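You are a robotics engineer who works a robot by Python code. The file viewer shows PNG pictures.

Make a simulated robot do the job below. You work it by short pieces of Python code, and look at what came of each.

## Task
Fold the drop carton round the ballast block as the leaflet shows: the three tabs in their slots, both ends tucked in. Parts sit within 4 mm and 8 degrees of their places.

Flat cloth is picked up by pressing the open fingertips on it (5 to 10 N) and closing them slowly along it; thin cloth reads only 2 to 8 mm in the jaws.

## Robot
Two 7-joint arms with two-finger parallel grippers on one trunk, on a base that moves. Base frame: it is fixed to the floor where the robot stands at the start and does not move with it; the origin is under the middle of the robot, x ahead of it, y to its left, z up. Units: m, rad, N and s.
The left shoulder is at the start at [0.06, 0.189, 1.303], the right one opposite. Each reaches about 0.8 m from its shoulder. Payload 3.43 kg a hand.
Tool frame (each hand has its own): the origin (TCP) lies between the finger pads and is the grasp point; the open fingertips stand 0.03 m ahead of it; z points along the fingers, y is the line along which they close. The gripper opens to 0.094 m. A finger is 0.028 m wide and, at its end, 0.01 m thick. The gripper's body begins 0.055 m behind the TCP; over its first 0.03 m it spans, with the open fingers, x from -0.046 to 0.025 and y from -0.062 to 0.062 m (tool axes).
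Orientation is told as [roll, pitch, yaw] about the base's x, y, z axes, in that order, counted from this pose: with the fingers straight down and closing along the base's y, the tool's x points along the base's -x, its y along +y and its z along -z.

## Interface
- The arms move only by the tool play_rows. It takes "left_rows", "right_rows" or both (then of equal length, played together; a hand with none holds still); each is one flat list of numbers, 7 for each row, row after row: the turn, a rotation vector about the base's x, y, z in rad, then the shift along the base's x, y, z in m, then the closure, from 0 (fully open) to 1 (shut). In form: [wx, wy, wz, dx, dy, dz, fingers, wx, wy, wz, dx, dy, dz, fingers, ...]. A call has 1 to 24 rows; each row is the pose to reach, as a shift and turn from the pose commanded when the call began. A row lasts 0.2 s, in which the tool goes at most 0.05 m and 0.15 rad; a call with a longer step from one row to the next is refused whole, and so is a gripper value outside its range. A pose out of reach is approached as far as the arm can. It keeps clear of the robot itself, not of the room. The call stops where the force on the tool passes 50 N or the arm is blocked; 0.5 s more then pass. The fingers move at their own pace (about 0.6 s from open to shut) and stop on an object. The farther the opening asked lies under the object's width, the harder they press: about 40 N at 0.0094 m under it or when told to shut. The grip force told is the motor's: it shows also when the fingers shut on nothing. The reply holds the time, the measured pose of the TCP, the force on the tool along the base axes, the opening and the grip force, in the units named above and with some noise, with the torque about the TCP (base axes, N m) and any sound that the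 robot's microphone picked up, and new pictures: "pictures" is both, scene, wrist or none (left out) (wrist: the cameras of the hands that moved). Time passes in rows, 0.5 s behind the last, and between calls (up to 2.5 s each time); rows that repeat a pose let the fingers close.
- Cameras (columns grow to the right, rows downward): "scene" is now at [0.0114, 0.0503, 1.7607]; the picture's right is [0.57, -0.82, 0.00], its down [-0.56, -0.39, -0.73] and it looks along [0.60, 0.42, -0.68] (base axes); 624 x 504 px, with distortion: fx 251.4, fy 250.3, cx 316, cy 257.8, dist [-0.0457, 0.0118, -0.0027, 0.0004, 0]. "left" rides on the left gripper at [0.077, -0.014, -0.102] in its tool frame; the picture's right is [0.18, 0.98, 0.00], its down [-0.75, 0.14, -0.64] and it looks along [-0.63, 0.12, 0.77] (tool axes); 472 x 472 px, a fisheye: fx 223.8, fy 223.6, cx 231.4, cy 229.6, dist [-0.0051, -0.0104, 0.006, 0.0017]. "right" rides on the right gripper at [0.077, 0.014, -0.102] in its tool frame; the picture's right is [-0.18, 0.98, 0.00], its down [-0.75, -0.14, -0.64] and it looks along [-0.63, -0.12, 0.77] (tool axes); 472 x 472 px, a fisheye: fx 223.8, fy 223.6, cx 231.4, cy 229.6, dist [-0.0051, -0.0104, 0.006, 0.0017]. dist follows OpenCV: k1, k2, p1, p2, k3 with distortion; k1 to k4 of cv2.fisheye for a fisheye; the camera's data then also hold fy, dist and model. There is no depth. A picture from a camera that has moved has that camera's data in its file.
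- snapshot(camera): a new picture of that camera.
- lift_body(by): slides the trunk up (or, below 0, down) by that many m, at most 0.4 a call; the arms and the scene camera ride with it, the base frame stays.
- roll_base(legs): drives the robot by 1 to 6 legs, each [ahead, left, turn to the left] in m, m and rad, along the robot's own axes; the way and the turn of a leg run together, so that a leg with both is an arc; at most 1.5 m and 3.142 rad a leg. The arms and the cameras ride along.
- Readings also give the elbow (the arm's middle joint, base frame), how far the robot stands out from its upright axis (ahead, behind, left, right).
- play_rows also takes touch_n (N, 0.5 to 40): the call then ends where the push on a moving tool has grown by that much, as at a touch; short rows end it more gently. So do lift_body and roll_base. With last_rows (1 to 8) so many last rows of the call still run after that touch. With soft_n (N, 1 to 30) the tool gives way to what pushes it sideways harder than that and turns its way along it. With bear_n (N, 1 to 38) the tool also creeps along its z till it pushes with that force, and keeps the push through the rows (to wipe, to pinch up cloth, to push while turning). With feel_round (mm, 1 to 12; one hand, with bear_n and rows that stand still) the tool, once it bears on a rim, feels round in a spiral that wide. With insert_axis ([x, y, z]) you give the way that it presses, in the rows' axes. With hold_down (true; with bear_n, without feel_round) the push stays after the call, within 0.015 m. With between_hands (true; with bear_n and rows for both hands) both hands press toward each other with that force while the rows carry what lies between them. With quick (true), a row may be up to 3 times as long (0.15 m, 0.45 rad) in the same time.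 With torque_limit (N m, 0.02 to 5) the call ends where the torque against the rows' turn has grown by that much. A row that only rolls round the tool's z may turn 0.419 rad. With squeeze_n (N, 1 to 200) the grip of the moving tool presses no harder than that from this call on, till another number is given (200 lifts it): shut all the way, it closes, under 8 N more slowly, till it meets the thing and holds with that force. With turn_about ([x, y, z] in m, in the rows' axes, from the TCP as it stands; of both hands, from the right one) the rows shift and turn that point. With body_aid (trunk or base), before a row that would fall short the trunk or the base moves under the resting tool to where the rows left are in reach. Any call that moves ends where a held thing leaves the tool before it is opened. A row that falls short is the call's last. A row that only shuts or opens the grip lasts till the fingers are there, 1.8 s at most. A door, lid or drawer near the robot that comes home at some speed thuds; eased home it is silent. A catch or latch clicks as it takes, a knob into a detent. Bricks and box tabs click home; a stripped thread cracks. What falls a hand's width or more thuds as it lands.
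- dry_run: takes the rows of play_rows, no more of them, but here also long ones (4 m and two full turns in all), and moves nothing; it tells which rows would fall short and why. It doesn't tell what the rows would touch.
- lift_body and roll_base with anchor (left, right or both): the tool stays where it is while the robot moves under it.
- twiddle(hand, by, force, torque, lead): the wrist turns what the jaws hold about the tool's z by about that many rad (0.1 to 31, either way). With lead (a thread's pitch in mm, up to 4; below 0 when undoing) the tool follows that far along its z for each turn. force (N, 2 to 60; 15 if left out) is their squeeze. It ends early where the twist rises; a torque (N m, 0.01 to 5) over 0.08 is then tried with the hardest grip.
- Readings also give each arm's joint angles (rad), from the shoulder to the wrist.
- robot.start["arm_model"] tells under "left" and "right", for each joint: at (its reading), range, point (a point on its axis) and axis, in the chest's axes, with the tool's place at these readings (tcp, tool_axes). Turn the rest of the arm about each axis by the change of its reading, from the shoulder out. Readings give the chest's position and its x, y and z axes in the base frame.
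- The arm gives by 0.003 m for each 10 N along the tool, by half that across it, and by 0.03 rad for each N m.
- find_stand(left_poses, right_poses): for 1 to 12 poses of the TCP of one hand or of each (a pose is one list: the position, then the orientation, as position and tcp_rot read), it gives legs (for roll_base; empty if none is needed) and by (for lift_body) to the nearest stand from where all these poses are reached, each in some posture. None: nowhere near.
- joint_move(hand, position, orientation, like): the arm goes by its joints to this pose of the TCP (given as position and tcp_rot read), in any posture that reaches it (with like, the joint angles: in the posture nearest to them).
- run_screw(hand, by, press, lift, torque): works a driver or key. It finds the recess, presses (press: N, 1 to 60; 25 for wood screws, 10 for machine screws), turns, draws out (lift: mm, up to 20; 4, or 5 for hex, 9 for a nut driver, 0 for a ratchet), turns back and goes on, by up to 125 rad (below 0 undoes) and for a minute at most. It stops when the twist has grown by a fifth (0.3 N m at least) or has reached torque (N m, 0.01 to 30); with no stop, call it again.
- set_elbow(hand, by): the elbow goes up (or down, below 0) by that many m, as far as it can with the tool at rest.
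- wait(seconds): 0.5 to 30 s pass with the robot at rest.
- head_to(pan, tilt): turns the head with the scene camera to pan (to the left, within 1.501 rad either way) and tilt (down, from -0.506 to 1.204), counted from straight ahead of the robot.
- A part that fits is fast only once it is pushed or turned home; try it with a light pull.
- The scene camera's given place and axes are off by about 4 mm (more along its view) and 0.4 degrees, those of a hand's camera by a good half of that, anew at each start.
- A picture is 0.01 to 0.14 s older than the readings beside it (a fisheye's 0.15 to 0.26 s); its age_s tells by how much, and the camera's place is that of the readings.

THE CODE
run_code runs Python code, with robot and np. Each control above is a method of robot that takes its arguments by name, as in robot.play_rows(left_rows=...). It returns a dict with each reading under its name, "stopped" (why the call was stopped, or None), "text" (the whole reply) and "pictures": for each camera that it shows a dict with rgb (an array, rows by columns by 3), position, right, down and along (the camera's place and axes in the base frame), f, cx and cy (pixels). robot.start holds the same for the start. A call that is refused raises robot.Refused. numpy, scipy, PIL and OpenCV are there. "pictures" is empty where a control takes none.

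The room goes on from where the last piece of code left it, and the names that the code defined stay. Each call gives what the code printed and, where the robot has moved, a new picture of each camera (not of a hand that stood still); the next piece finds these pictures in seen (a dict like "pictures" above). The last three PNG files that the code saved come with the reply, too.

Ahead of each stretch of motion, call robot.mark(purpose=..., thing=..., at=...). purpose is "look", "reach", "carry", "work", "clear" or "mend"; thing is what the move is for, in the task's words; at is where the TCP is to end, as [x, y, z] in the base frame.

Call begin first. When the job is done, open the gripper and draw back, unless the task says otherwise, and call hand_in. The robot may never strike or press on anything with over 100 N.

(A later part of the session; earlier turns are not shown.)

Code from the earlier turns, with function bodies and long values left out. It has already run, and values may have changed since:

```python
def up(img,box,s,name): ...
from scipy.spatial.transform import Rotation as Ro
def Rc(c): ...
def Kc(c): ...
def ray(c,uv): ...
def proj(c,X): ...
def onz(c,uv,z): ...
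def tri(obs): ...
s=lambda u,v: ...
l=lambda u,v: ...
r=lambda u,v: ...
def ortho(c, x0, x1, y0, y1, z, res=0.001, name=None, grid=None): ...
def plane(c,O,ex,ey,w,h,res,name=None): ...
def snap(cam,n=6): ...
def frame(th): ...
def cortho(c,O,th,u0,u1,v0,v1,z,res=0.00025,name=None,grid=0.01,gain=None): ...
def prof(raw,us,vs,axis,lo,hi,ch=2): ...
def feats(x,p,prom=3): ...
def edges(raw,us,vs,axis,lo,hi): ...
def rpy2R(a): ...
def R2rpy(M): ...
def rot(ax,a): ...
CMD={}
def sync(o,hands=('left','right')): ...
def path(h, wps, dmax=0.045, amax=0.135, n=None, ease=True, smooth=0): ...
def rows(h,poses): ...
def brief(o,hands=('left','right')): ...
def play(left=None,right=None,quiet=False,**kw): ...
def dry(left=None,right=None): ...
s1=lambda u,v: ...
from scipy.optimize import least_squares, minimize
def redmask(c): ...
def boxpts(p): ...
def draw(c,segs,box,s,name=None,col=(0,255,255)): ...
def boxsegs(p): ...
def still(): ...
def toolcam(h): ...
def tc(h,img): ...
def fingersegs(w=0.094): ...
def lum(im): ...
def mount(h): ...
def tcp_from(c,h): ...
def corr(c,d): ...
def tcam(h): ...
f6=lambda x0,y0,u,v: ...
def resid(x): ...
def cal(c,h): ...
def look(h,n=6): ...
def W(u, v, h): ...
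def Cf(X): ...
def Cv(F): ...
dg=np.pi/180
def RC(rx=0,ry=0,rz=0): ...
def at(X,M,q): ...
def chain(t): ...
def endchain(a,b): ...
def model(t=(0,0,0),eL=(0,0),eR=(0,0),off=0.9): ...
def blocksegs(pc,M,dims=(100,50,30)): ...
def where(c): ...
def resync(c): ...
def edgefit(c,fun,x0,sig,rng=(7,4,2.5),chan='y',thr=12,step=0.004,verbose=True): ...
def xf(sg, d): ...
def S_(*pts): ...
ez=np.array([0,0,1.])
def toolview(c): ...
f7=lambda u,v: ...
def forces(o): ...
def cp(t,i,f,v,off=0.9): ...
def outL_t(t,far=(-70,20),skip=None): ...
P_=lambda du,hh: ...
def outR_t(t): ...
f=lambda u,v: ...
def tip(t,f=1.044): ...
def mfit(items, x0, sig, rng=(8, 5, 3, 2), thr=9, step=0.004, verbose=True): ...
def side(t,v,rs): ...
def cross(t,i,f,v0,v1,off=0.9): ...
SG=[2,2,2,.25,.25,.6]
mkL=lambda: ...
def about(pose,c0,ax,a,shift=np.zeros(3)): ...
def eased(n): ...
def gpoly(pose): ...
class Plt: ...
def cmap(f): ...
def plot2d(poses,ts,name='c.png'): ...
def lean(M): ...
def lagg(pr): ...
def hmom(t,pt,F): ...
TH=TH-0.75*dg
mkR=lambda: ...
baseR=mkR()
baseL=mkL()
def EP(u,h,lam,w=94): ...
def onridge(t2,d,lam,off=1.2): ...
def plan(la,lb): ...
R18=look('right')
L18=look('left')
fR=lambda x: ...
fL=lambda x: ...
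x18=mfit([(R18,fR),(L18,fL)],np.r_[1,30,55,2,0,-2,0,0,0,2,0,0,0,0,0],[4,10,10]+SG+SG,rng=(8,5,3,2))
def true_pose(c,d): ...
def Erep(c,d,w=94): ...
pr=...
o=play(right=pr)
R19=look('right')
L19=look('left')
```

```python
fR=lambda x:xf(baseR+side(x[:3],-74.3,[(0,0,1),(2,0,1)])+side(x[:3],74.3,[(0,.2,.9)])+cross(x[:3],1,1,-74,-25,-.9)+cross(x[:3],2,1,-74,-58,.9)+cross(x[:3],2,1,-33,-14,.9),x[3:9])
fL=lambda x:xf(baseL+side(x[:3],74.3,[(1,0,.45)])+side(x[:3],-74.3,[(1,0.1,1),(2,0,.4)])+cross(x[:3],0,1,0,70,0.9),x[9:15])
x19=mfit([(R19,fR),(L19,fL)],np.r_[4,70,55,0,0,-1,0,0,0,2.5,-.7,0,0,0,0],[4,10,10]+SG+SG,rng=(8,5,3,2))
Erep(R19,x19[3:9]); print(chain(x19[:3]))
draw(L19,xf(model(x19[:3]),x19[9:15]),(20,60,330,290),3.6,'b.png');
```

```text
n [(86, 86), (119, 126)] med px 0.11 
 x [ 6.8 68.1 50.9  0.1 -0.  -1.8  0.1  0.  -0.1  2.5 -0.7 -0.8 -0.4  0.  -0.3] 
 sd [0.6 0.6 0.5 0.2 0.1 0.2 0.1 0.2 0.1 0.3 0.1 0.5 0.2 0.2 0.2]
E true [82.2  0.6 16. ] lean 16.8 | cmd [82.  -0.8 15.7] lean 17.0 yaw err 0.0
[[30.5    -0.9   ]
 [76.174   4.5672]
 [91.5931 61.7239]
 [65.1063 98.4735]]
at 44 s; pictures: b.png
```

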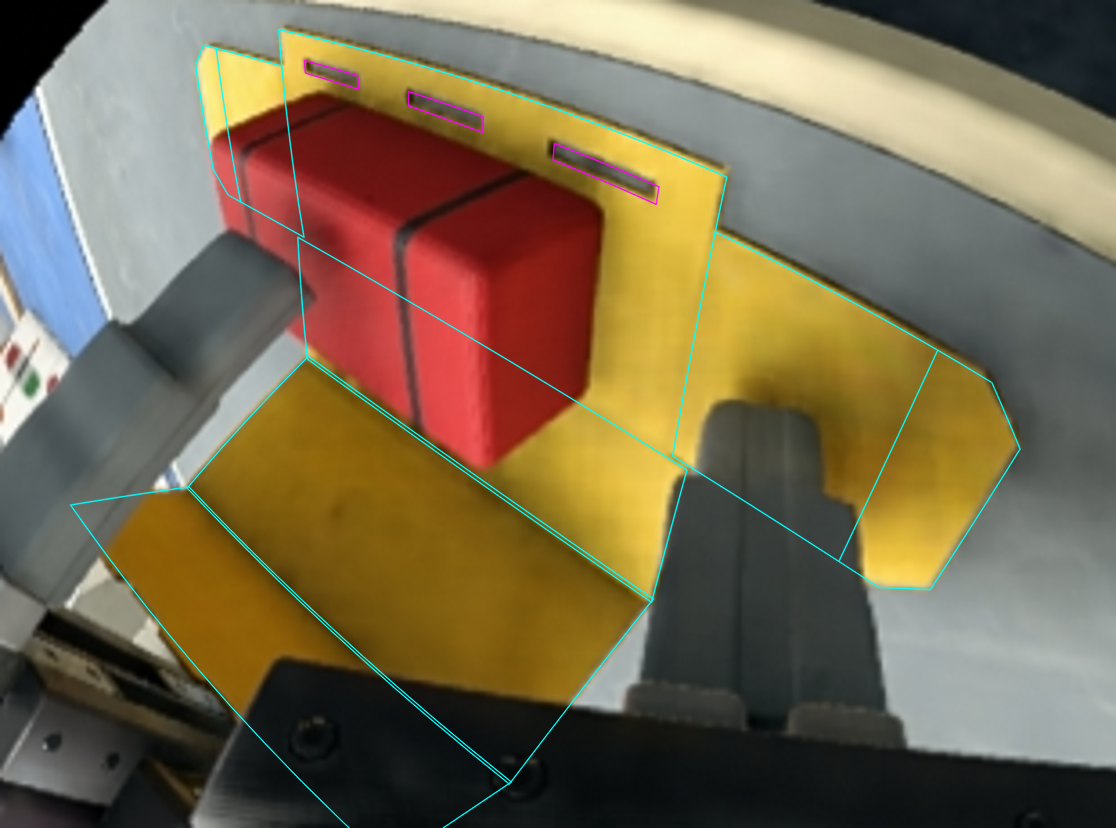

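```python
def lidE(t1,t2,s=12.6,n=2.7):
    q=chain((t1,t2,0)); a=(t1+t2)*dg
    return q[1]+s*np.array([np.cos(a),np.sin(a)])+n*np.array([np.sin(a),-np.cos(a)])
print(lidE(6.8,68.1))
pr=[];ts=[]
for x_ in eased(11):
    t1=6.8+(95-6.8)*x_; t2=68.1+5*min(1,x_*3); lam=17-25*x_**1.3
    e=lidE(t1,t2); pr.append(EP(e[0],e[1],lam)); ts.append((t1,t2,51))
plot2d(pr[::2],ts[::2]); txt=robot.dry_run(right_rows=rows('right',pr))['text']; print(txt)
if txt.startswith('every'):
    robot.mark(purpose="work",thing="drop carton",at=pr[-1][0].tolist())
    o=play(right=pr); forces(o)
    R20=look('right');where(R20);L20=look('left')
    draw(R20,model(ts[-1]),(90,0,400,290),3.4,'a.png');draw(L20,model(ts[-1]),(20,20,330,290),3.6,'b.png');
```

```text
[82.0655 16.0082]
every row is in reach
t 47.5 stopped: None
  right p [0.5138 0.2959 0.8959] rpy [-0.148 -0.004  1.667] F [1.8, 1.3, 1.6] M [0.01, -0.14, 0.05] w 0.0939 gf 0.6
  > right joints allow a turn about the tool's z of: [3.665, -4.712]
left F [-0.42  0.84 15.1 ] mean None M [-0.05  0.08  0.03]
right F [1.92 1.12 1.6 ] mean None M [-0.   -0.14  0.05]
right is [-34.2   3.1  73.4] [-0.1477 -0.0022  1.6654] cmd [-36.   -0.8  73.3] [-0.1396  0.      1.6671]
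at 47 s; pictures: scene, right, c.png, a.png, b.png
```

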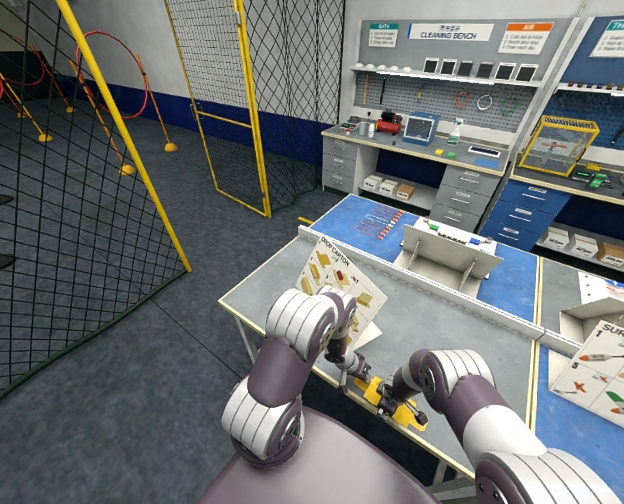

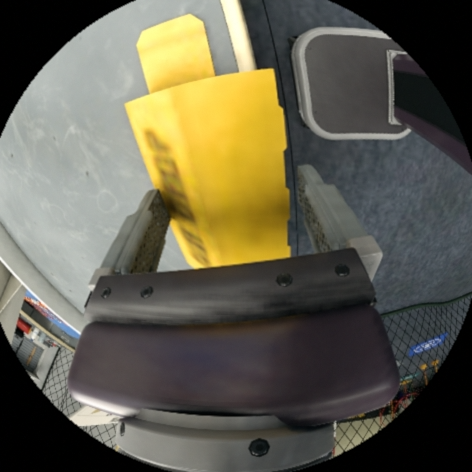

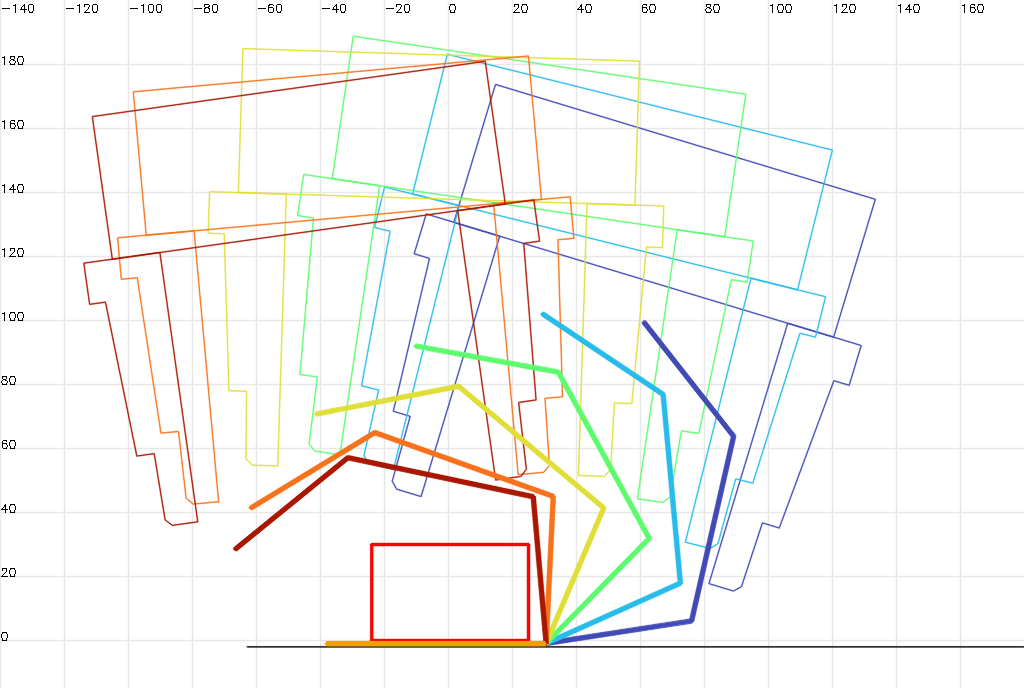

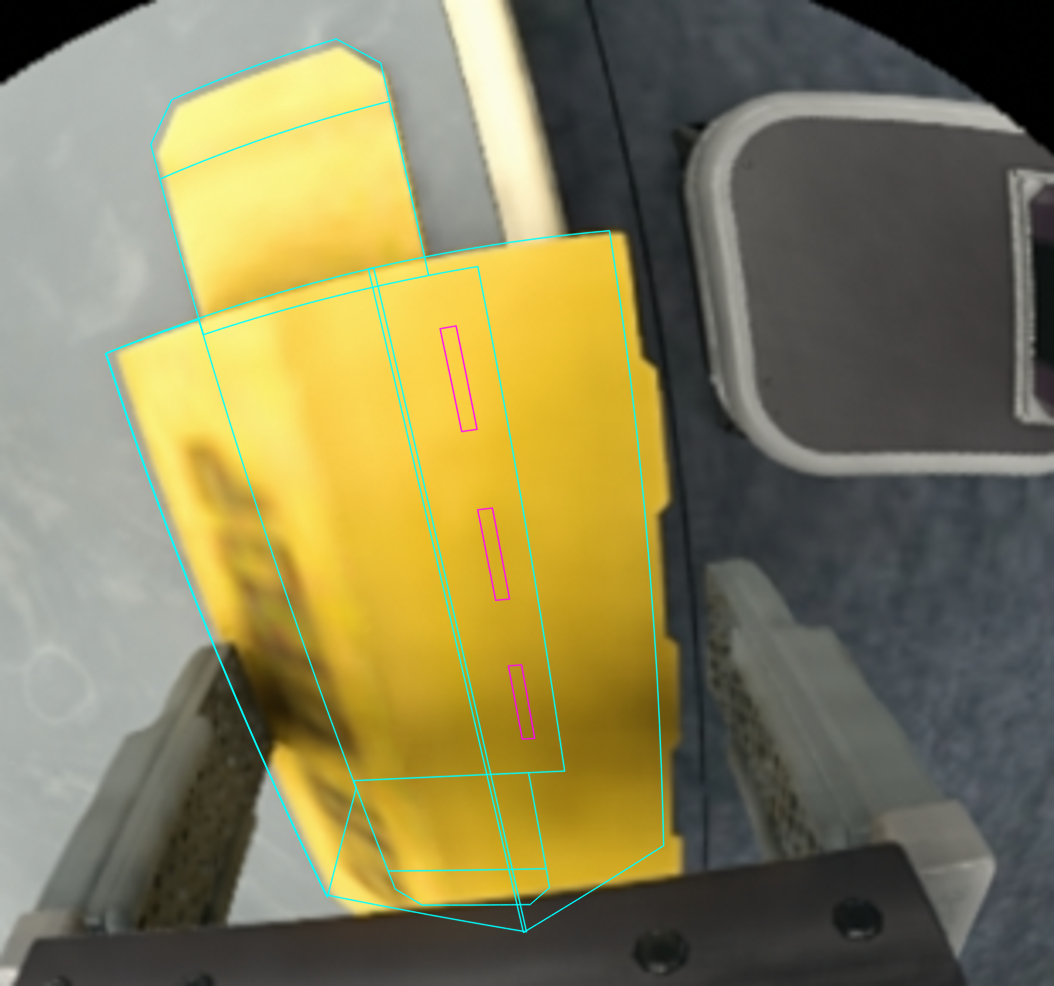

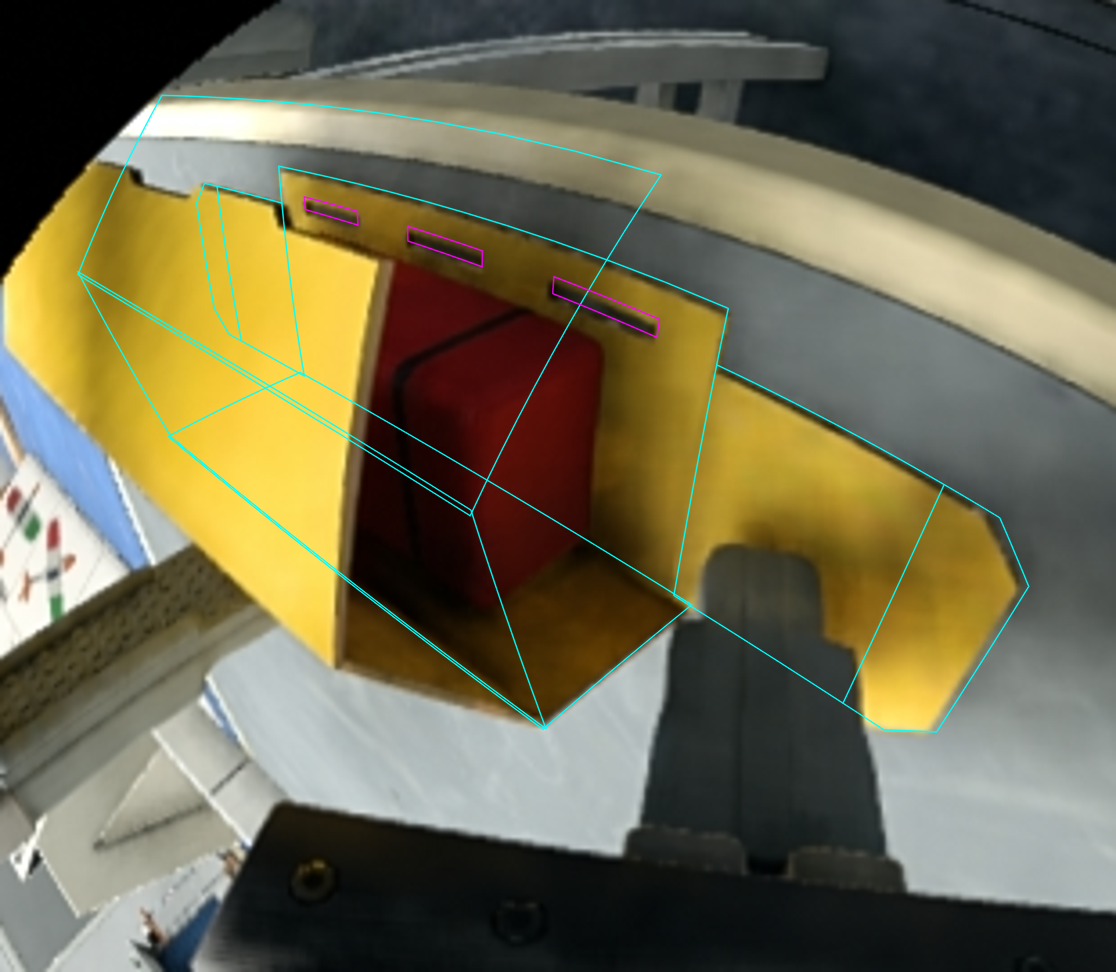

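```python
baseR2=S_((29,-85,0),(29,-120,0))+S_((-27,-85,0),(-27,-120,0))+S_((-18,-130.5,0),(20,-130.5,0))
baseL2=S_((-37.8,-40,-1),(-37.8,70,-1))+S_((-37.8,70.2,-1),(-27,70.2,-1))+S_((-27,71,-1),(-27,122,-1))+S_((-19,130.5,0),(21,130.5,0),(29,122,0),(29,105,0))
def side2(t,v,rs,off): return sum([S_(cp(t,i,a,v,off),cp(t,i,b,v,off)) for i,a,b in rs],[])
fR=lambda x:xf(baseR2+side2(x[:3],-74.3,[(1,0,1),(2,0,1)],0)+cross(x[:3],1,0,-74,-25,-.9)+cross(x[:3],2,1,-74,-58,0)+cross(x[:3],2,1,-33,-14,0)+cross(x[:3],2,1,14,33,0),x[3:9])
fL=lambda x:xf(baseL2+side2(x[:3],74.3,[(0,0.1,1),(1,0,1)],-.9)+side2(x[:3],74.3,[(2,0,1)],.9)+cross(x[:3],1,1,-20,74,-.9)+cross(x[:3],2,1,58,74,0)+cross(x[:3],2,1,14,33,0),x[9:15])
x20=mfit([(R20,fR),(L20,fL)],np.r_[95,52,51,0,2,-1,0,0,0,2.5,-.7,0,0,0,0],[4,10,10]+SG+SG,rng=(14,8,5,3,2))
Erep(R20,x20[3:9]); print(chain(x20[:3]))
draw(R20,xf(model(x20[:3]),x20[3:9]),(90,0,400,290),3.4,'a.png');draw(L20,xf(model(x20[:3]),x20[9:15]),(0,20,330,290),3.6,'b.png');
```

```text
n [(74, 74), (120, 123)] med px 0.1 
 x [99.  46.  51.5  0.4  0.8 -1.7  0.2  0.6 -0.1  2.9 -0.7 -1.6  0.8 -0.   0.3] 
 sd [0.3 0.4 0.6 0.2 0.1 0.5 0.1 0.3 0.1 0.2 0.1 0.3 0.2 0.2 0.1]
E true [15.7  2.5 52.5] lean -9.1 | cmd [14.7 -0.8 50.2] lean -8.0 yaw err -0.0
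[[ 30.5     -0.9   ]
 [ 23.3287  44.5376]
 [-25.1334  78.5384]
 [-68.5695  65.6776]]
at 47 s; pictures: a.png, b.png
```

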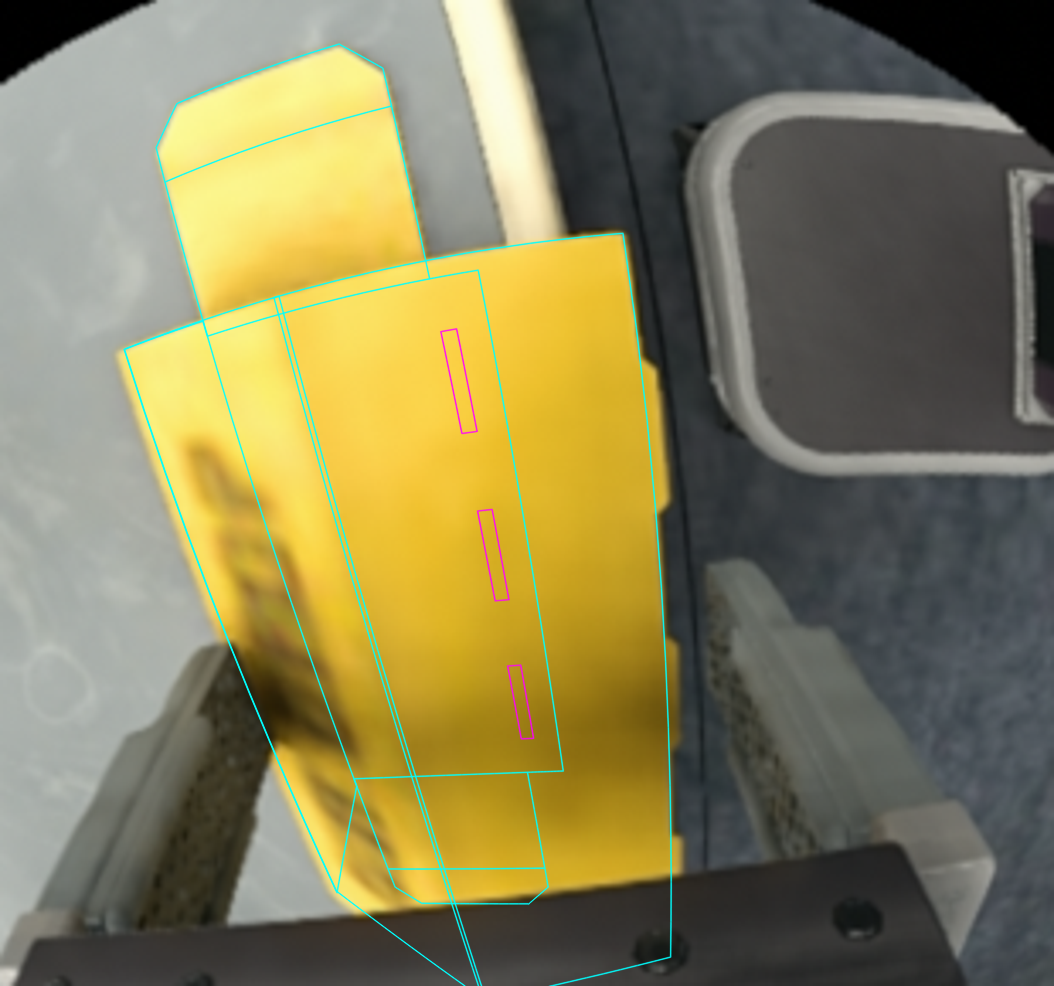

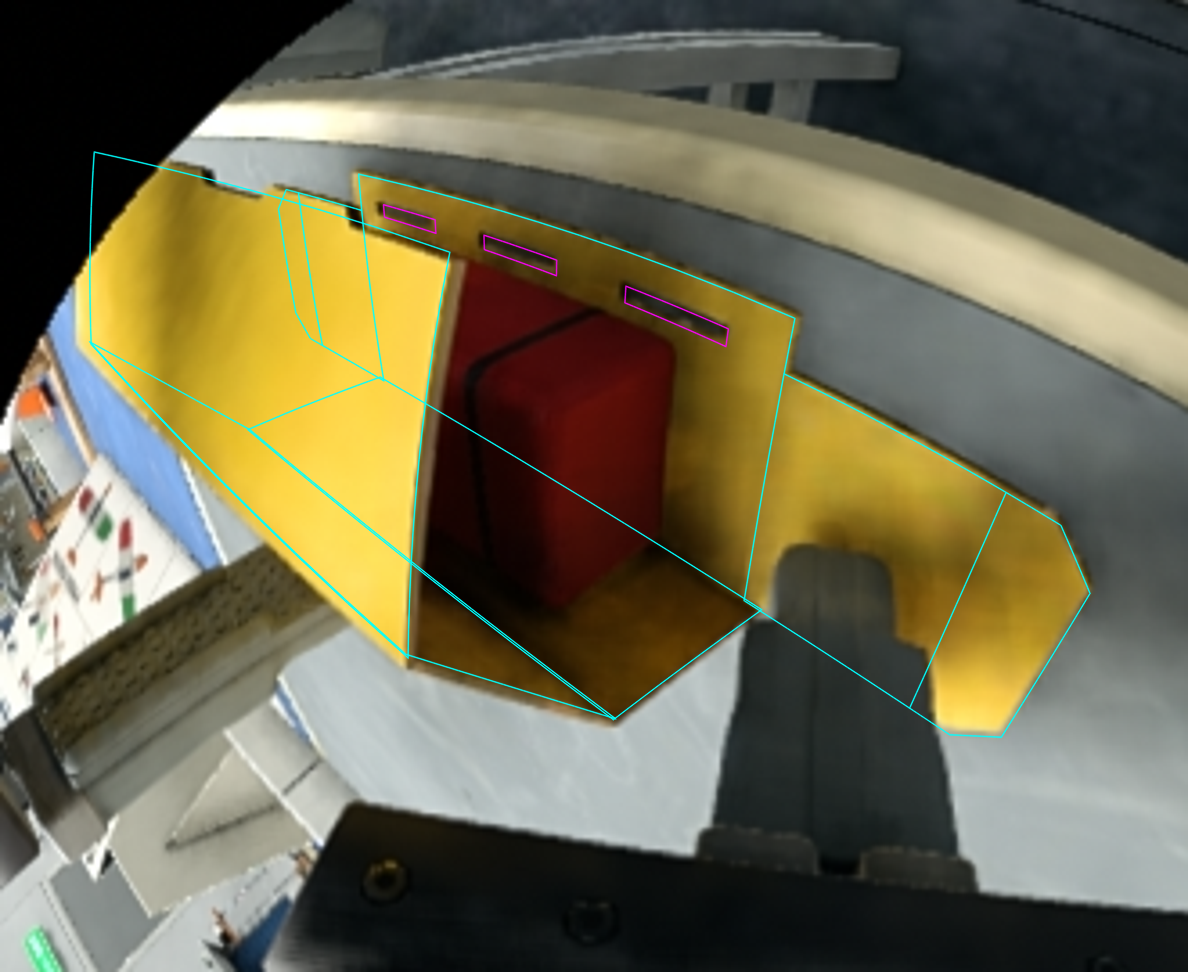

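```python
pr=[EP(15.9,49.2,-8),EP(17.3,47.5,-8),EP(18.3,46.0,-8),EP(18.6,45.3,-8)]
robot.mark(purpose="work",thing="drop carton",at=pr[-1][0].tolist())
o=play(right=pr); forces(o); print(o['right_joint angles'])
R21=look('right');where(R21);L21=look('left')
draw(R21,xf(model((91,82,51)),x20[3:9]),(90,0,400,290),3.4,'a.png');draw(L21,xf(model((91,82,51)),x20[9:15]),(0,20,330,290),3.6,'b.png');
```

```text
t 48.4 stopped: None
  right p [0.5176 0.2945 0.8927] rpy [-0.152 -0.002  1.667] F [-0.7, 0.5, 6.0] M [0.05, -0.33, 0.02] w 0.0938 gf 0.7
  > right joints allow a turn about the tool's z of: [3.665, -4.712]
left F [ 0.11  1.09 14.8 ] mean None M [-0.08  0.07  0.01]
right F [-0.65  0.57  6.  ] mean None M [ 0.02 -0.33  0.02]
[-0.634, 0.654, 1.14, 1.141, -0.817, 0.126, -0.094]
right is [-31.    3.4  69.3] [-0.1505 -0.0036  1.6652] cmd [-32.1  -0.8  68.5] [-0.1396  0.      1.6671]
at 48 s; pictures: scene, right, a.png, b.png
```

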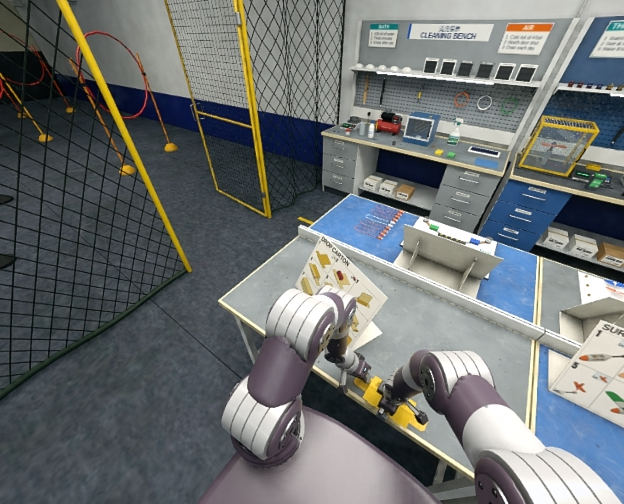

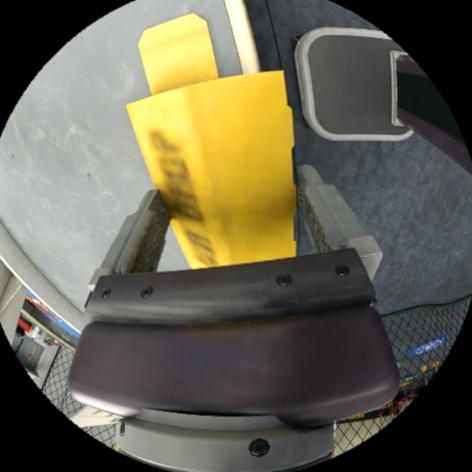

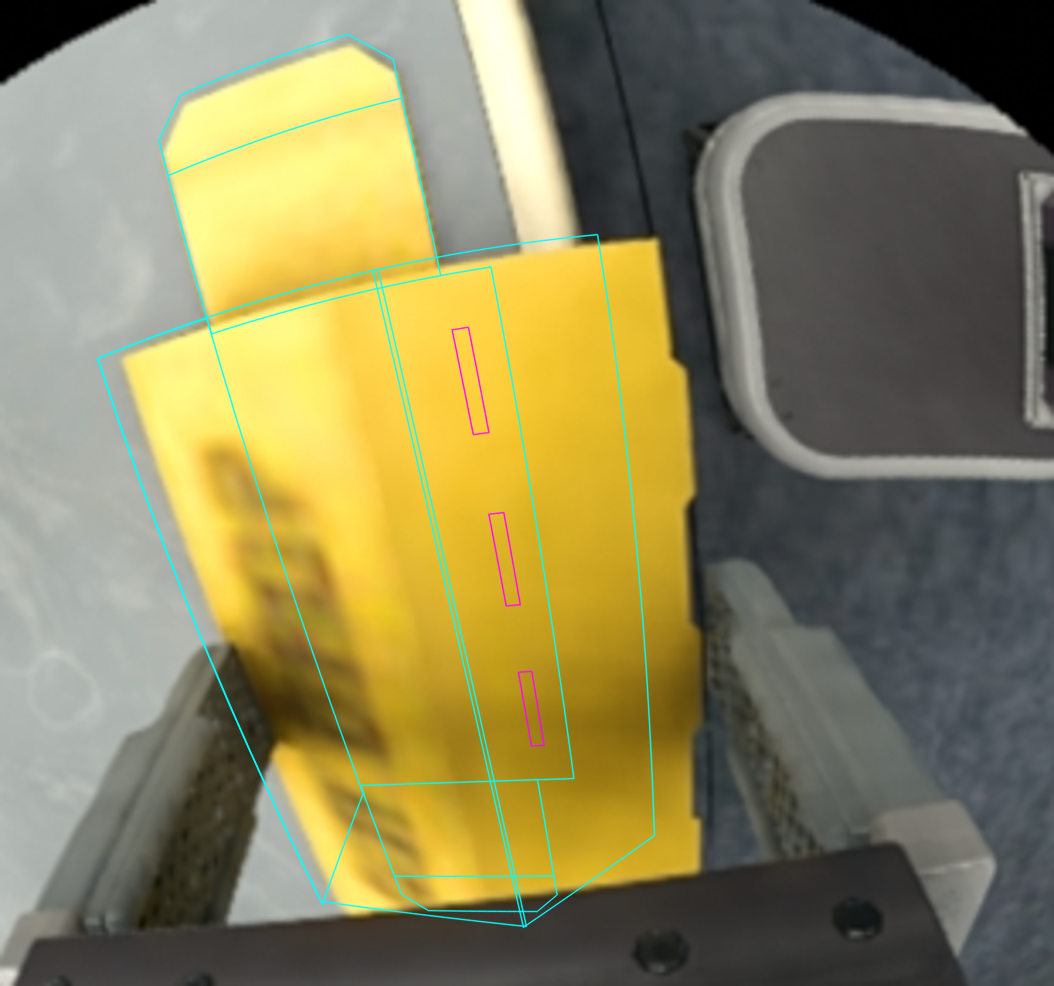

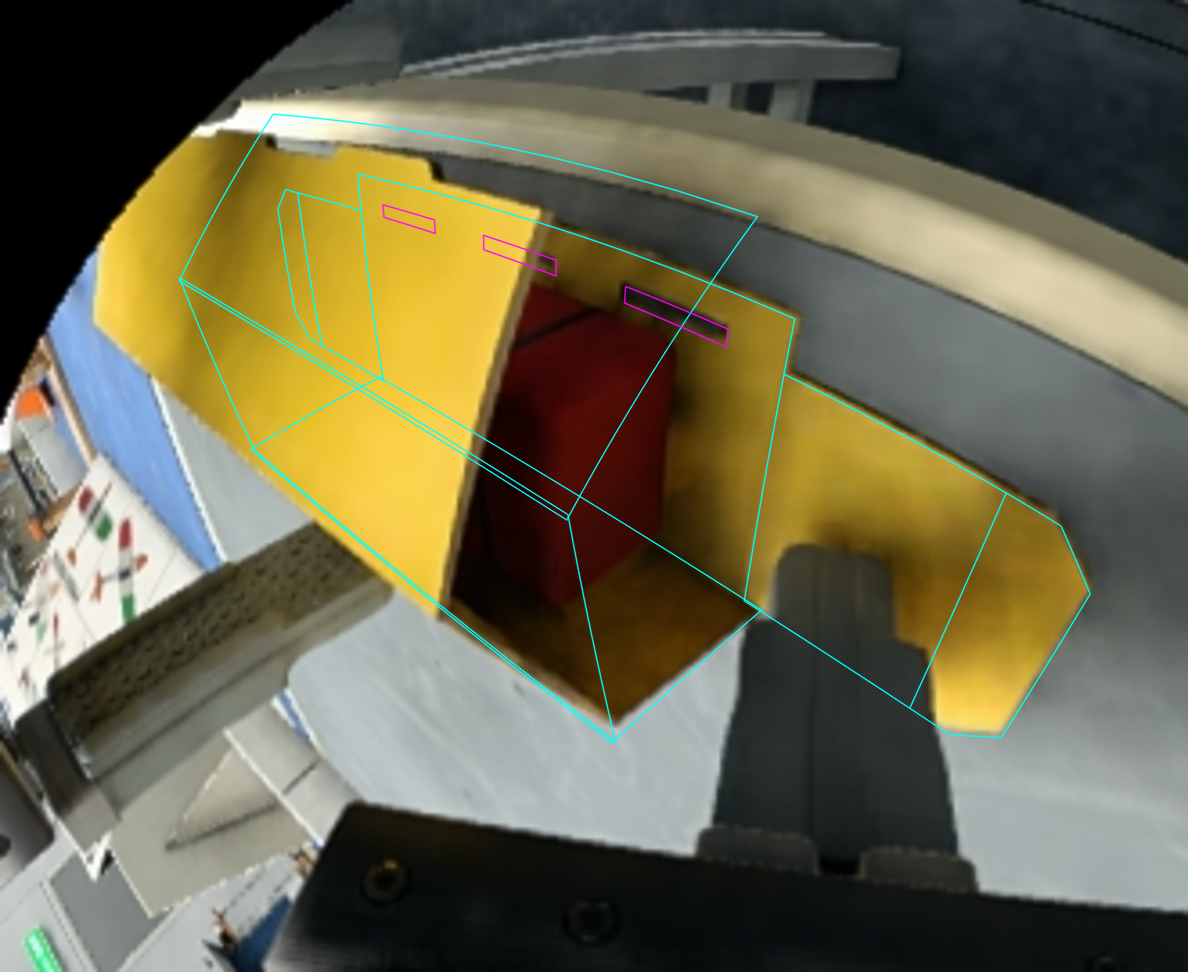

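```python
baseL2=S_((-37.8,45,-1),(-37.8,70,-1))+S_((-37.8,70.2,-1),(-27,70.2,-1))+S_((-27,71,-1),(-27,122,-1))+S_((-19,130.5,0),(21,130.5,0),(29,122,0),(29,105,0))
SGL=[.4,.4,.4,.15,.15,.3]
xl_ref=np.array([2.6,-0.7,-0.8,-0.1,0.1,0.0])
def fitbox(Rc_,Lc_,t0,dr0,rng=(14,8,5,3,2),show=True):
    x=mfit([(Rc_,fR),(Lc_,fL)],np.r_[t0,dr0,xl_ref],[6,10,10]+SG+SGL,rng=rng)
    w=94*(1-CMD['right'][2]); Erep(Rc_,x[3:9],w); q=chain(x[:3]); print(q.round(1).tolist())
    p,M=true_pose(Rc_,x[3:9]); e=Cf(p+M@np.array([0,-w/2000,.03]))[[0,2]]; nn=Cf(p+M@np.array([0,w/2000,.03]))[[0,2]]
    a=(x[0]+x[1])*dg; b=x[:3].sum()*dg
    print('E s,n',np.round([(e-q[1])@[np.cos(a),np.sin(a)],(e-q[1])@[np.sin(a),-np.cos(a)]],1),'N',nn.round(1),'s,n',np.round([(nn-q[2])@[np.cos(b),np.sin(b)],(nn-q[2])@[np.sin(b),-np.cos(b)]],1))
    if show: draw(Rc_,xf(model(x[:3]),x[3:9]),(90,0,400,290),3.0,'a.png');draw(Lc_,xf(model(x[:3]),x[9:15]),(0,20,330,290),3.6,'b.png')
    return x
x21=fitbox(R21,L21,[97,55,51],x20[3:9])
```

```text
n [(74, 74), (92, 100)] med px 0.1 
 x [100.1  50.9  51.4   0.6   2.7  -1.8   0.4   2.1  -0.1   2.4  -0.7  -0.5   0.3  -0.8   0.1] 
 sd [0.3 0.5 0.4 0.3 0.1 0.4 0.1 0.4 0.1 0.3 0.1 0.3 0.1 0.5 0.1]
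E true [17.6  1.1 49.1] lean -10.7 | cmd [18.6 -0.8 45.3] lean -8.0 yaw err -0.0
[[30.5, -0.9], [22.5, 44.4], [-29.3, 73.1], [-71.2, 55.8]]
E s,n [6.6 1.8] N [-74.8  31.7] s,n [ 57.8 -21. ]
at 48 s; pictures: a.png, b.png
```

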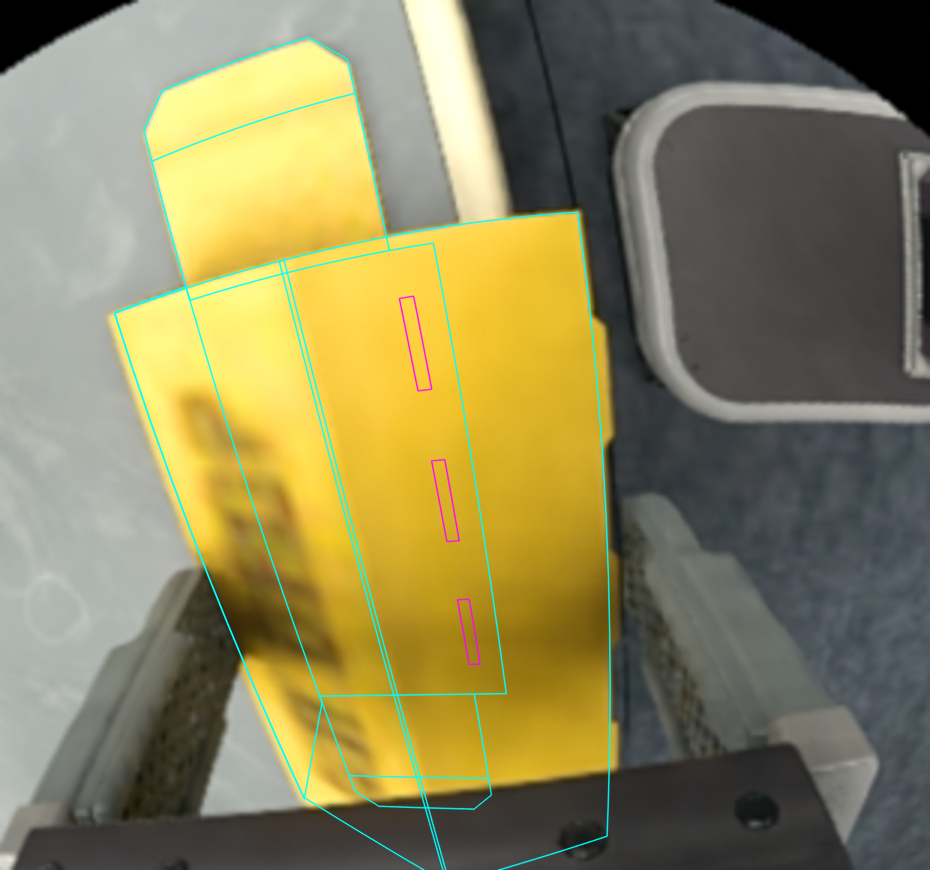

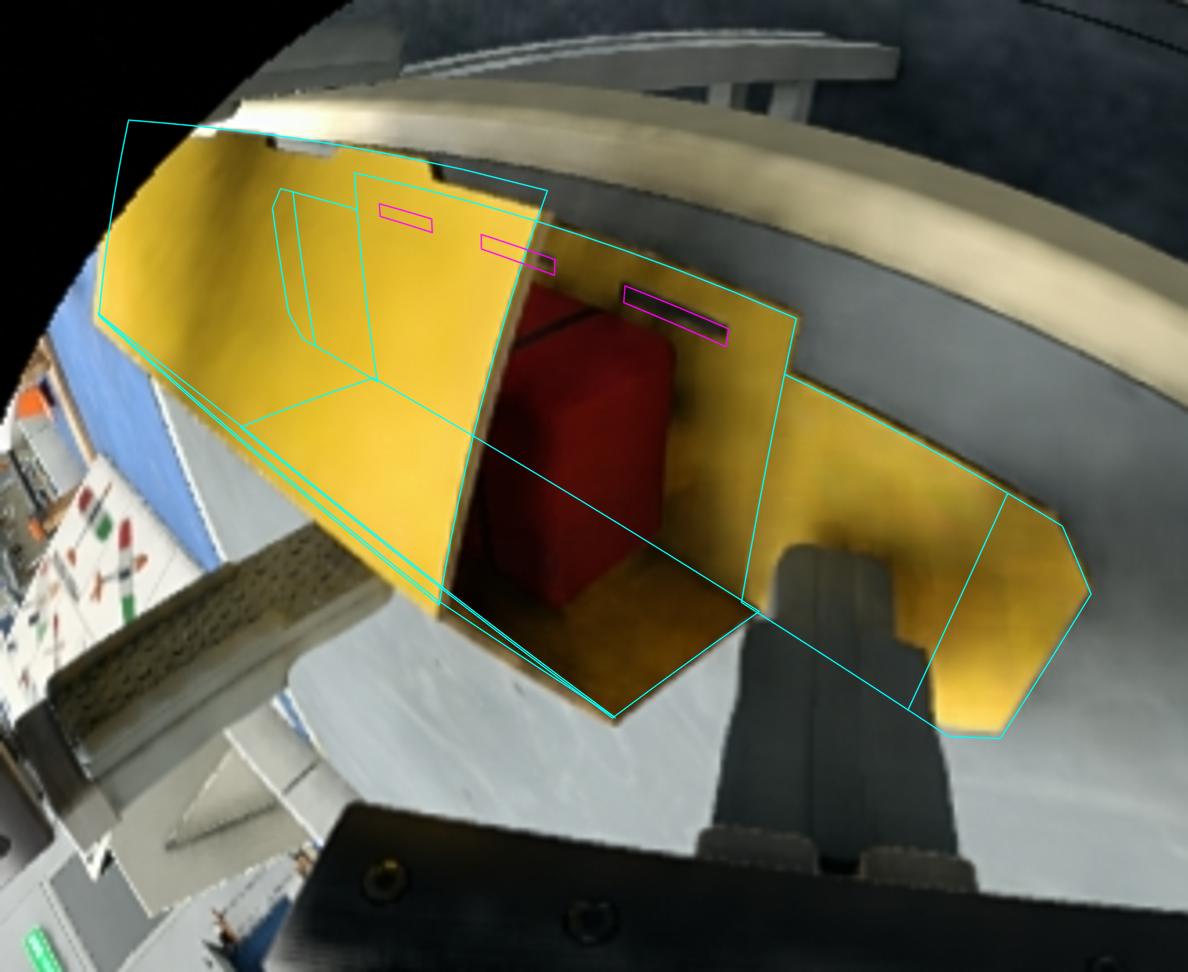

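```python
def wallpt(t,s,n=1.6):
    q=chain(t); b=sum(t)*dg
    return q[2]+s*np.array([np.cos(b),np.sin(b)])+n*np.array([np.sin(b),-np.cos(b)])
kk=0.0012; r0=np.array([50,36,52.])
Mh=lambda t:kk*(np.array(t)-np.maximum(r0,0.51*np.array(t)))
def single(t1,s,t3):
    def f(z):
        t=(t1,z[0],t3); return hmom_(t,wallpt(t,s),z[1:])-Mh(t)
    z=least_squares(f,[70,0,-1]).x; t=(t1,z[0],t3); b=sum(t)*dg; nin=np.array([-np.sin(b),np.cos(b)]); tt=np.array([np.cos(b),np.sin(b)])
    N=wallpt(t,s); print(np.round(t,0),'N',N.round(1),'F',z[1:].round(2),'fric ang %.0f'%np.degrees(np.arctan2(z[1:]@tt,z[1:]@nin)),'span %.0f'%np.linalg.norm(N-chain(t)[1]-[2,1]),'tip',chain(t)[3].round(0))
def hmom_(t,pt,F):
    q=chain(t); return np.array([((pt[0]-a[0])*F[1]-(pt[1]-a[1])*F[0])*1e-3 for a in q[:3]])
for s_ in (22,32):
  for t1 in(98,90,80):
    for t3 in(58,63,68): single(t1,s_,t3)
# block
def blk(x,dims=(97,48.5,30.5)):
    M=RC(0,0,x[2]); c0=W(x[0],x[1],0); a,b,h=dims[0]/2,dims[1]/2,dims[2]
    return lambda u,v,hh:c0+np.array([0,0,hh*1e-3])+rot(ez,TH+x[2]*dg)@np.array([u,v,0])*1e-3
def blkL(x,full=True):
    B=blk(x); a,b=48.5,24.2
    sg=[(B(-b+1,-35,1),B(-b+1,44,1)),(B(-20,a-1,1),B(20,a-1,1))]
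    return sg if full else [(B(-b+1,20,1),B(-b+1,44,1)),sg[1]]
for c,full in((L18,True),(L19,True),(L20,False)):
    x_=mfit([(c,lambda x:xf(baseL2+blkL(x[6:9],full),x[:6]))],np.r_[xl_ref,0,0,0],SGL+[3,3,.5],rng=(5,3,2),thr=6)
```

```text
[98. 83. 58.] N [-47.9  26. ] F [-0.1 -0.7] fric ang 67 span 77 tip [-59.   5.]
[ 98. 105.  63.] N [-33.2  -0.7] F [ 0.3  -0.88] fric ang 68 span 75 tip [-33. -24.]
[ 98. 102.  68.] N [-34.2   3. ] F [ 0.35 -0.85] fric ang 65 span 74 tip [-34. -20.]
[90. 69. 58.] N [-43.3  54.7] F [-0.19 -0.51] fric ang 57 span 76 tip [-61.  39.]
[ 90. 113.  63.] N [-27.3   0.4] F [ 0.42 -0.83] fric ang 59 span 75 tip [-27. -23.]
[ 90. 109.  68.] N [-28.1   3.7] F [ 0.48 -0.81] fric ang 56 span 74 tip [-28. -20.]
[80. 62. 58.] N [-29.5  74.6] F [-0.17 -0.39] fric ang 44 span 76 tip [-51.  65.]
[80. 81. 63.] N [-34.4  49.6] F [ 0.14 -0.66] fric ang 32 span 75 tip [-50.  32.]
[ 80. 171.  68.] N [ 34.8 -27.2] F [ 1.4  -0.17] fric ang 56 span 73 tip [ 53. -41.]
[98. 73. 58.] N [-56.5  30.5] F [-0.24 -0.58] fric ang 72 span 84 tip [-64.  19.]
[ 98. 107.  63.] N [-32.4 -12.2] F [ 0.28 -0.85] fric ang 69 span 82 tip [-31. -26.]
[ 98. 104.  68.] N [-32.4  -9.5] F [ 0.37 -0.81] fric ang 66 span 80 tip [-31. -23.]
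[90. 66. 58.] N [-51.   52.5] F [-0.26 -0.42] fric ang 66 span 84 tip [-61.  44.]
[90. 88. 63.] N [-45.7  20.5] F [ 0.08 -0.65] fric ang 54 span 82 tip [-51.   8.]
[ 90. 113.  68.] N [-24.8 -10.3] F [ 0.49 -0.75] fric ang 58 span 80 tip [-23. -24.]
[80. 60. 58.] N [-37.7  74.4] F [-0.22 -0.29] fric ang 54 span 83 tip [-50.  69.]
[80. 68. 63.] N [-40.   60.6] F [-0.03 -0.48] fric ang 35 span 82 tip [-51.  52.]
[80. 94. 68.] N [-36.8  22.9] F [ 0.31 -0.65] fric ang 36 span 80 tip [-42.  10.]
n [(61, 64)] med px 0.1 
 x [ 2.6 -0.7 -0.6 -0.1  0.1  0.1 -0.2 -0.3 -0.5] 
 sd [0.3 0.1 0.4 0.1 0.1 0.2 0.3 0.4 0.4]
n [(60, 64)] med px 0.1 
 x [ 2.5 -0.7 -0.7 -0.1  0.1 -0.  -0.3 -0.2 -0.7] 
 sd [0.3 0.1 0.4 0.1 0.2 0.2 0.3 0.4 0.3]
n [(47, 51)] med px 0.1 
 x [ 2.4 -0.7 -0.7 -0.1  0.1 -0.1 -1.3 -0.3 -0.4] 
 sd [0.3 0.1 0.4 0.1 0.2 0.2 0.5 0.4 0.7]
at 48 s; pictures: none, as the robot has not moved
```

```python
pr=[EP(18.6,45.5,-3),EP(18.6,45.8,4),EP(18.6,46.0,10),EP(18.6,46.0,12.5,89),EP(18.6,46.0,12.5,83),EP(18.6,46.0,12,77)]
txt=robot.dry_run(right_rows=rows('right',pr))['text']; print(txt)
if txt.startswith('every'):
    robot.mark(purpose="work",thing="drop carton",at=pr[-1][0].tolist())
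    o=play(right=pr); forces(o); print(o['right_joint angles'])
    R22=look('right');where(R22);L22=look('left')
    x22=fitbox(R22,L22,x21[:3],x20[3:9])
```

```text
every row is in reach
t 50.3 stopped: None
  right p [0.5368 0.2956 0.9071] rpy [ 0.206 -0.001  1.663] F [0.8, 0.1, 3.9] M [0.08, -0.14, -0.06] w 0.0769 gf 1.6
  > right joints allow a turn about the tool's z of: [4.189, -1.745]
left F [-0.88  2.3  14.2 ] mean None M [-0.1   0.08  0.03]
right F [0.81 0.02 3.9 ] mean None M [ 0.07 -0.15 -0.06]
[-0.492, 0.958, 0.625, 1.229, 0.216, 0.518, -1.237]
right is [-11.8  -0.2  83.5] [ 0.2071 -0.0023  1.6623] cmd [-12.8  -0.8  83.3] [0.2094 0.     1.6671]
n [(70, 74), (44, 101)] med px 0.12 
 x [99.4 54.1 69.5 -3.5  0.  -2.1 -0.1  0.6 -1.7 -1.  -0.6 -0.7  2.1  0.1 -0.3] 
 sd [0.4 0.7 0.7 0.3 0.2 0.8 0.2 0.2 0.1 0.4 0.2 0.4 0.2 0.2 0.2]
E true [22.8  0.3 48.6] lean 11.3 | cmd [18.6 -0.8 46. ] lean 12.0 yaw err -1.4
[[30.5, -0.9], [23.0, 44.5], [-30.0, 70.9], [-63.1, 40.0]]
E s,n [2.  3.6] N [-52.7  63.6] s,n [21.6 10.2]
at 50 s; pictures: scene, right, a.png, b.png
```

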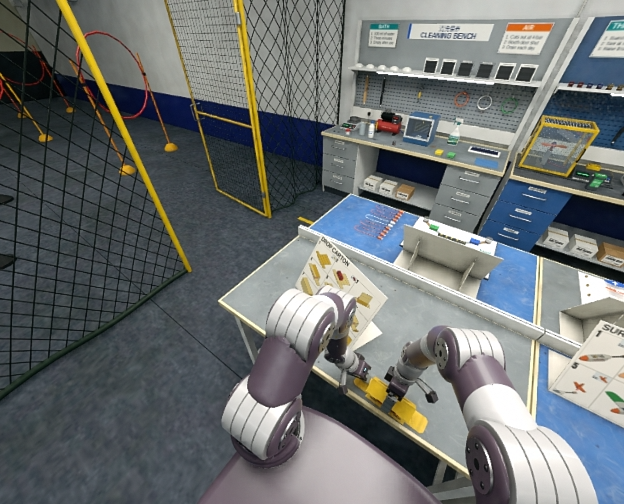

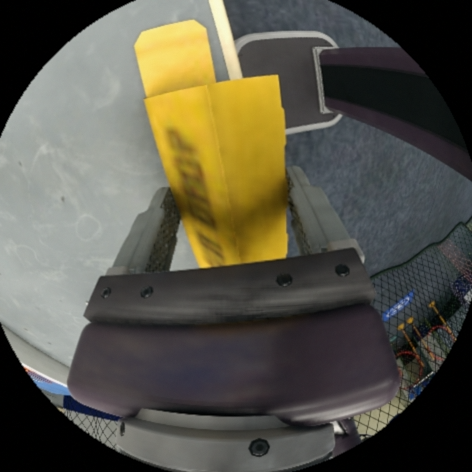

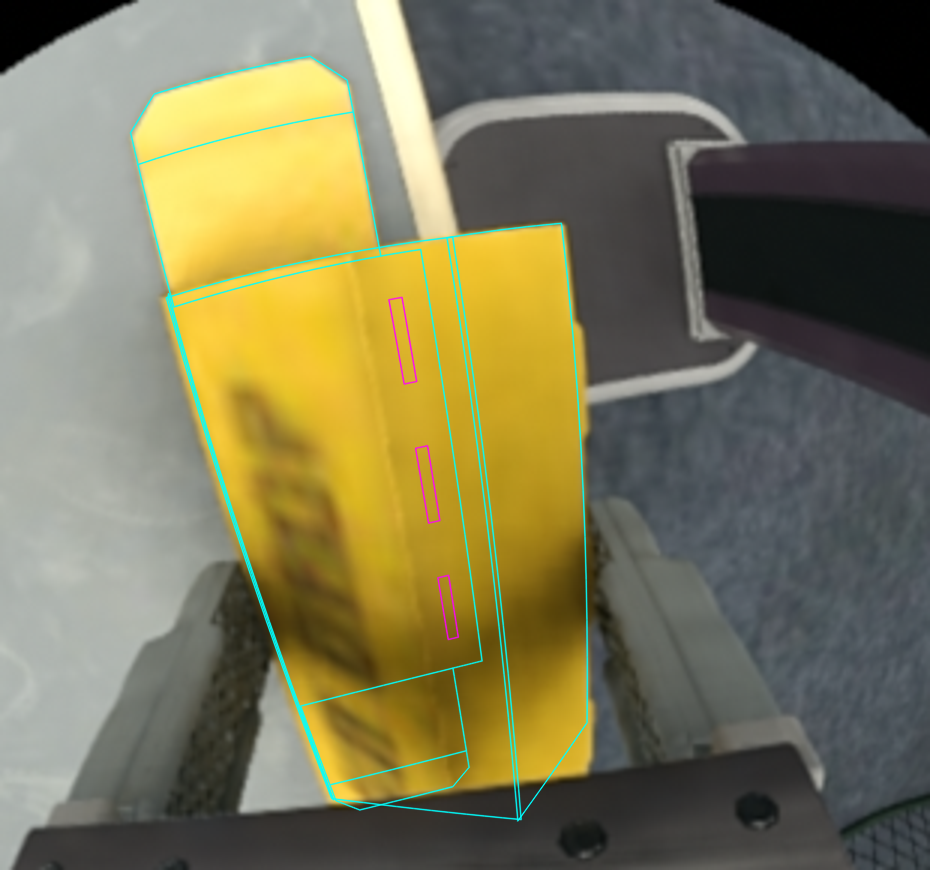

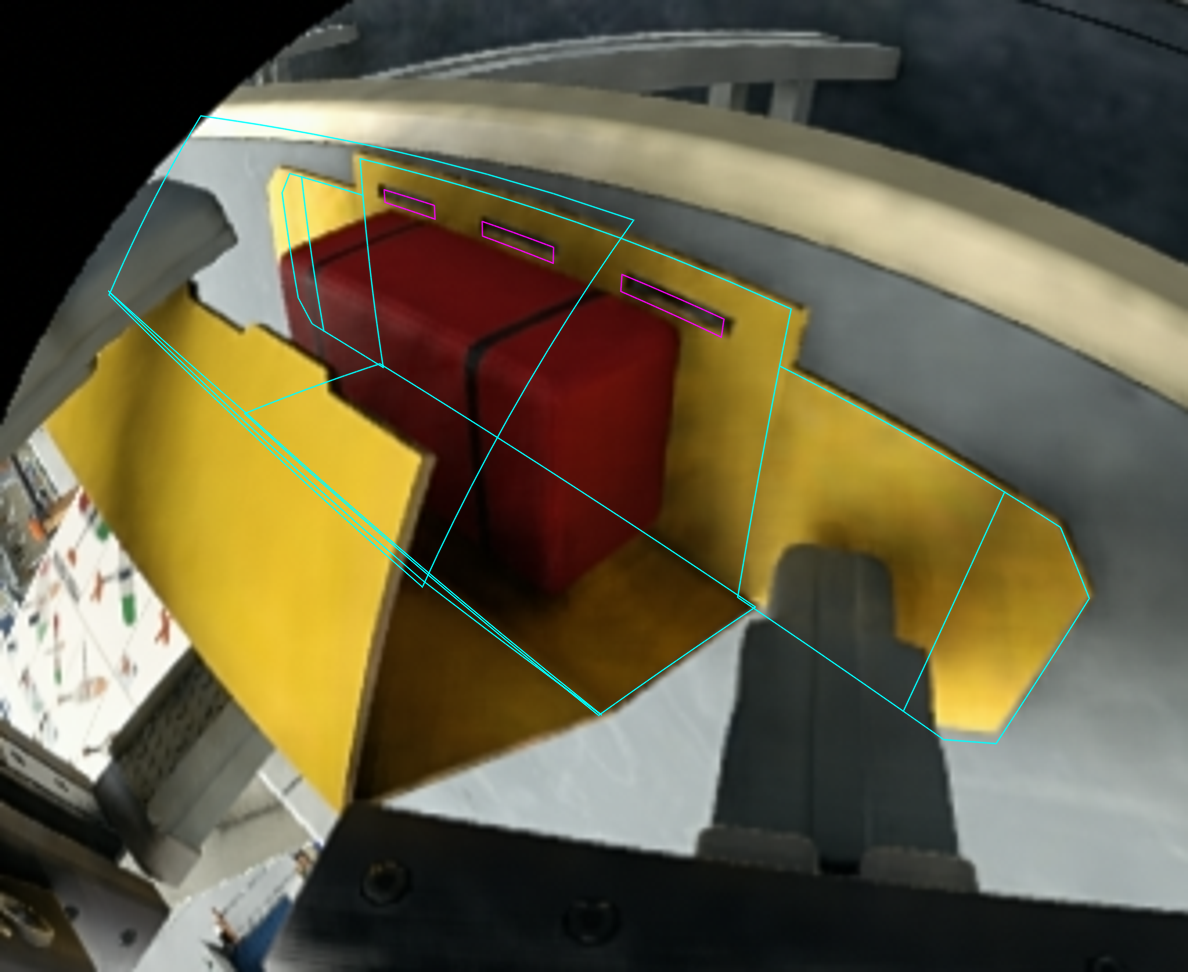

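```python
baseL2=mkL()[:-1]
xl_ref=np.array([-0.5,-0.5,-0.7,0,0.1,-1.7]); SGL=[2,2,.5,.15,.15,1]
fL=lambda x:xf(baseL2+side2(x[:3],74.3,[(0,0.1,1),(1,0,.8)],-.9)+side2(x[:3],74.3,[(2,0,1)],.9)+cross(x[:3],1,1,-20,74,-.9)+cross(x[:3],2,1,58,74,0)+cross(x[:3],2,1,14,33,0),x[9:15])
x22=fitbox(R22,L22,[99,25,68],x22[3:9],rng=(20,12,8,5,3,2))
```

```text
n [(73, 74), (136, 141)] med px 0.11 
 x [101.   22.8  85.4  -3.3  -0.   -1.2   0.2   1.7  -1.7  -1.5  -0.6  -0.3   0.4   0.1  -1.7] 
 sd [0.5 0.8 0.5 0.2 0.2 0.6 0.1 0.5 0.1 0.1 0.1 0.2 0.1 0.1 0.1]
E true [21.7  0.7 48.1] lean 10.2 | cmd [18.6 -0.8 46. ] lean 12.0 yaw err -1.4
[[30.5, -0.9], [21.7, 44.3], [-11.3, 93.4], [-50.8, 71.3]]
E s,n [3.2 2.1] N [-54.1  61.7] s,n [52.8 -6.8]
at 50 s; pictures: a.png, b.png
```

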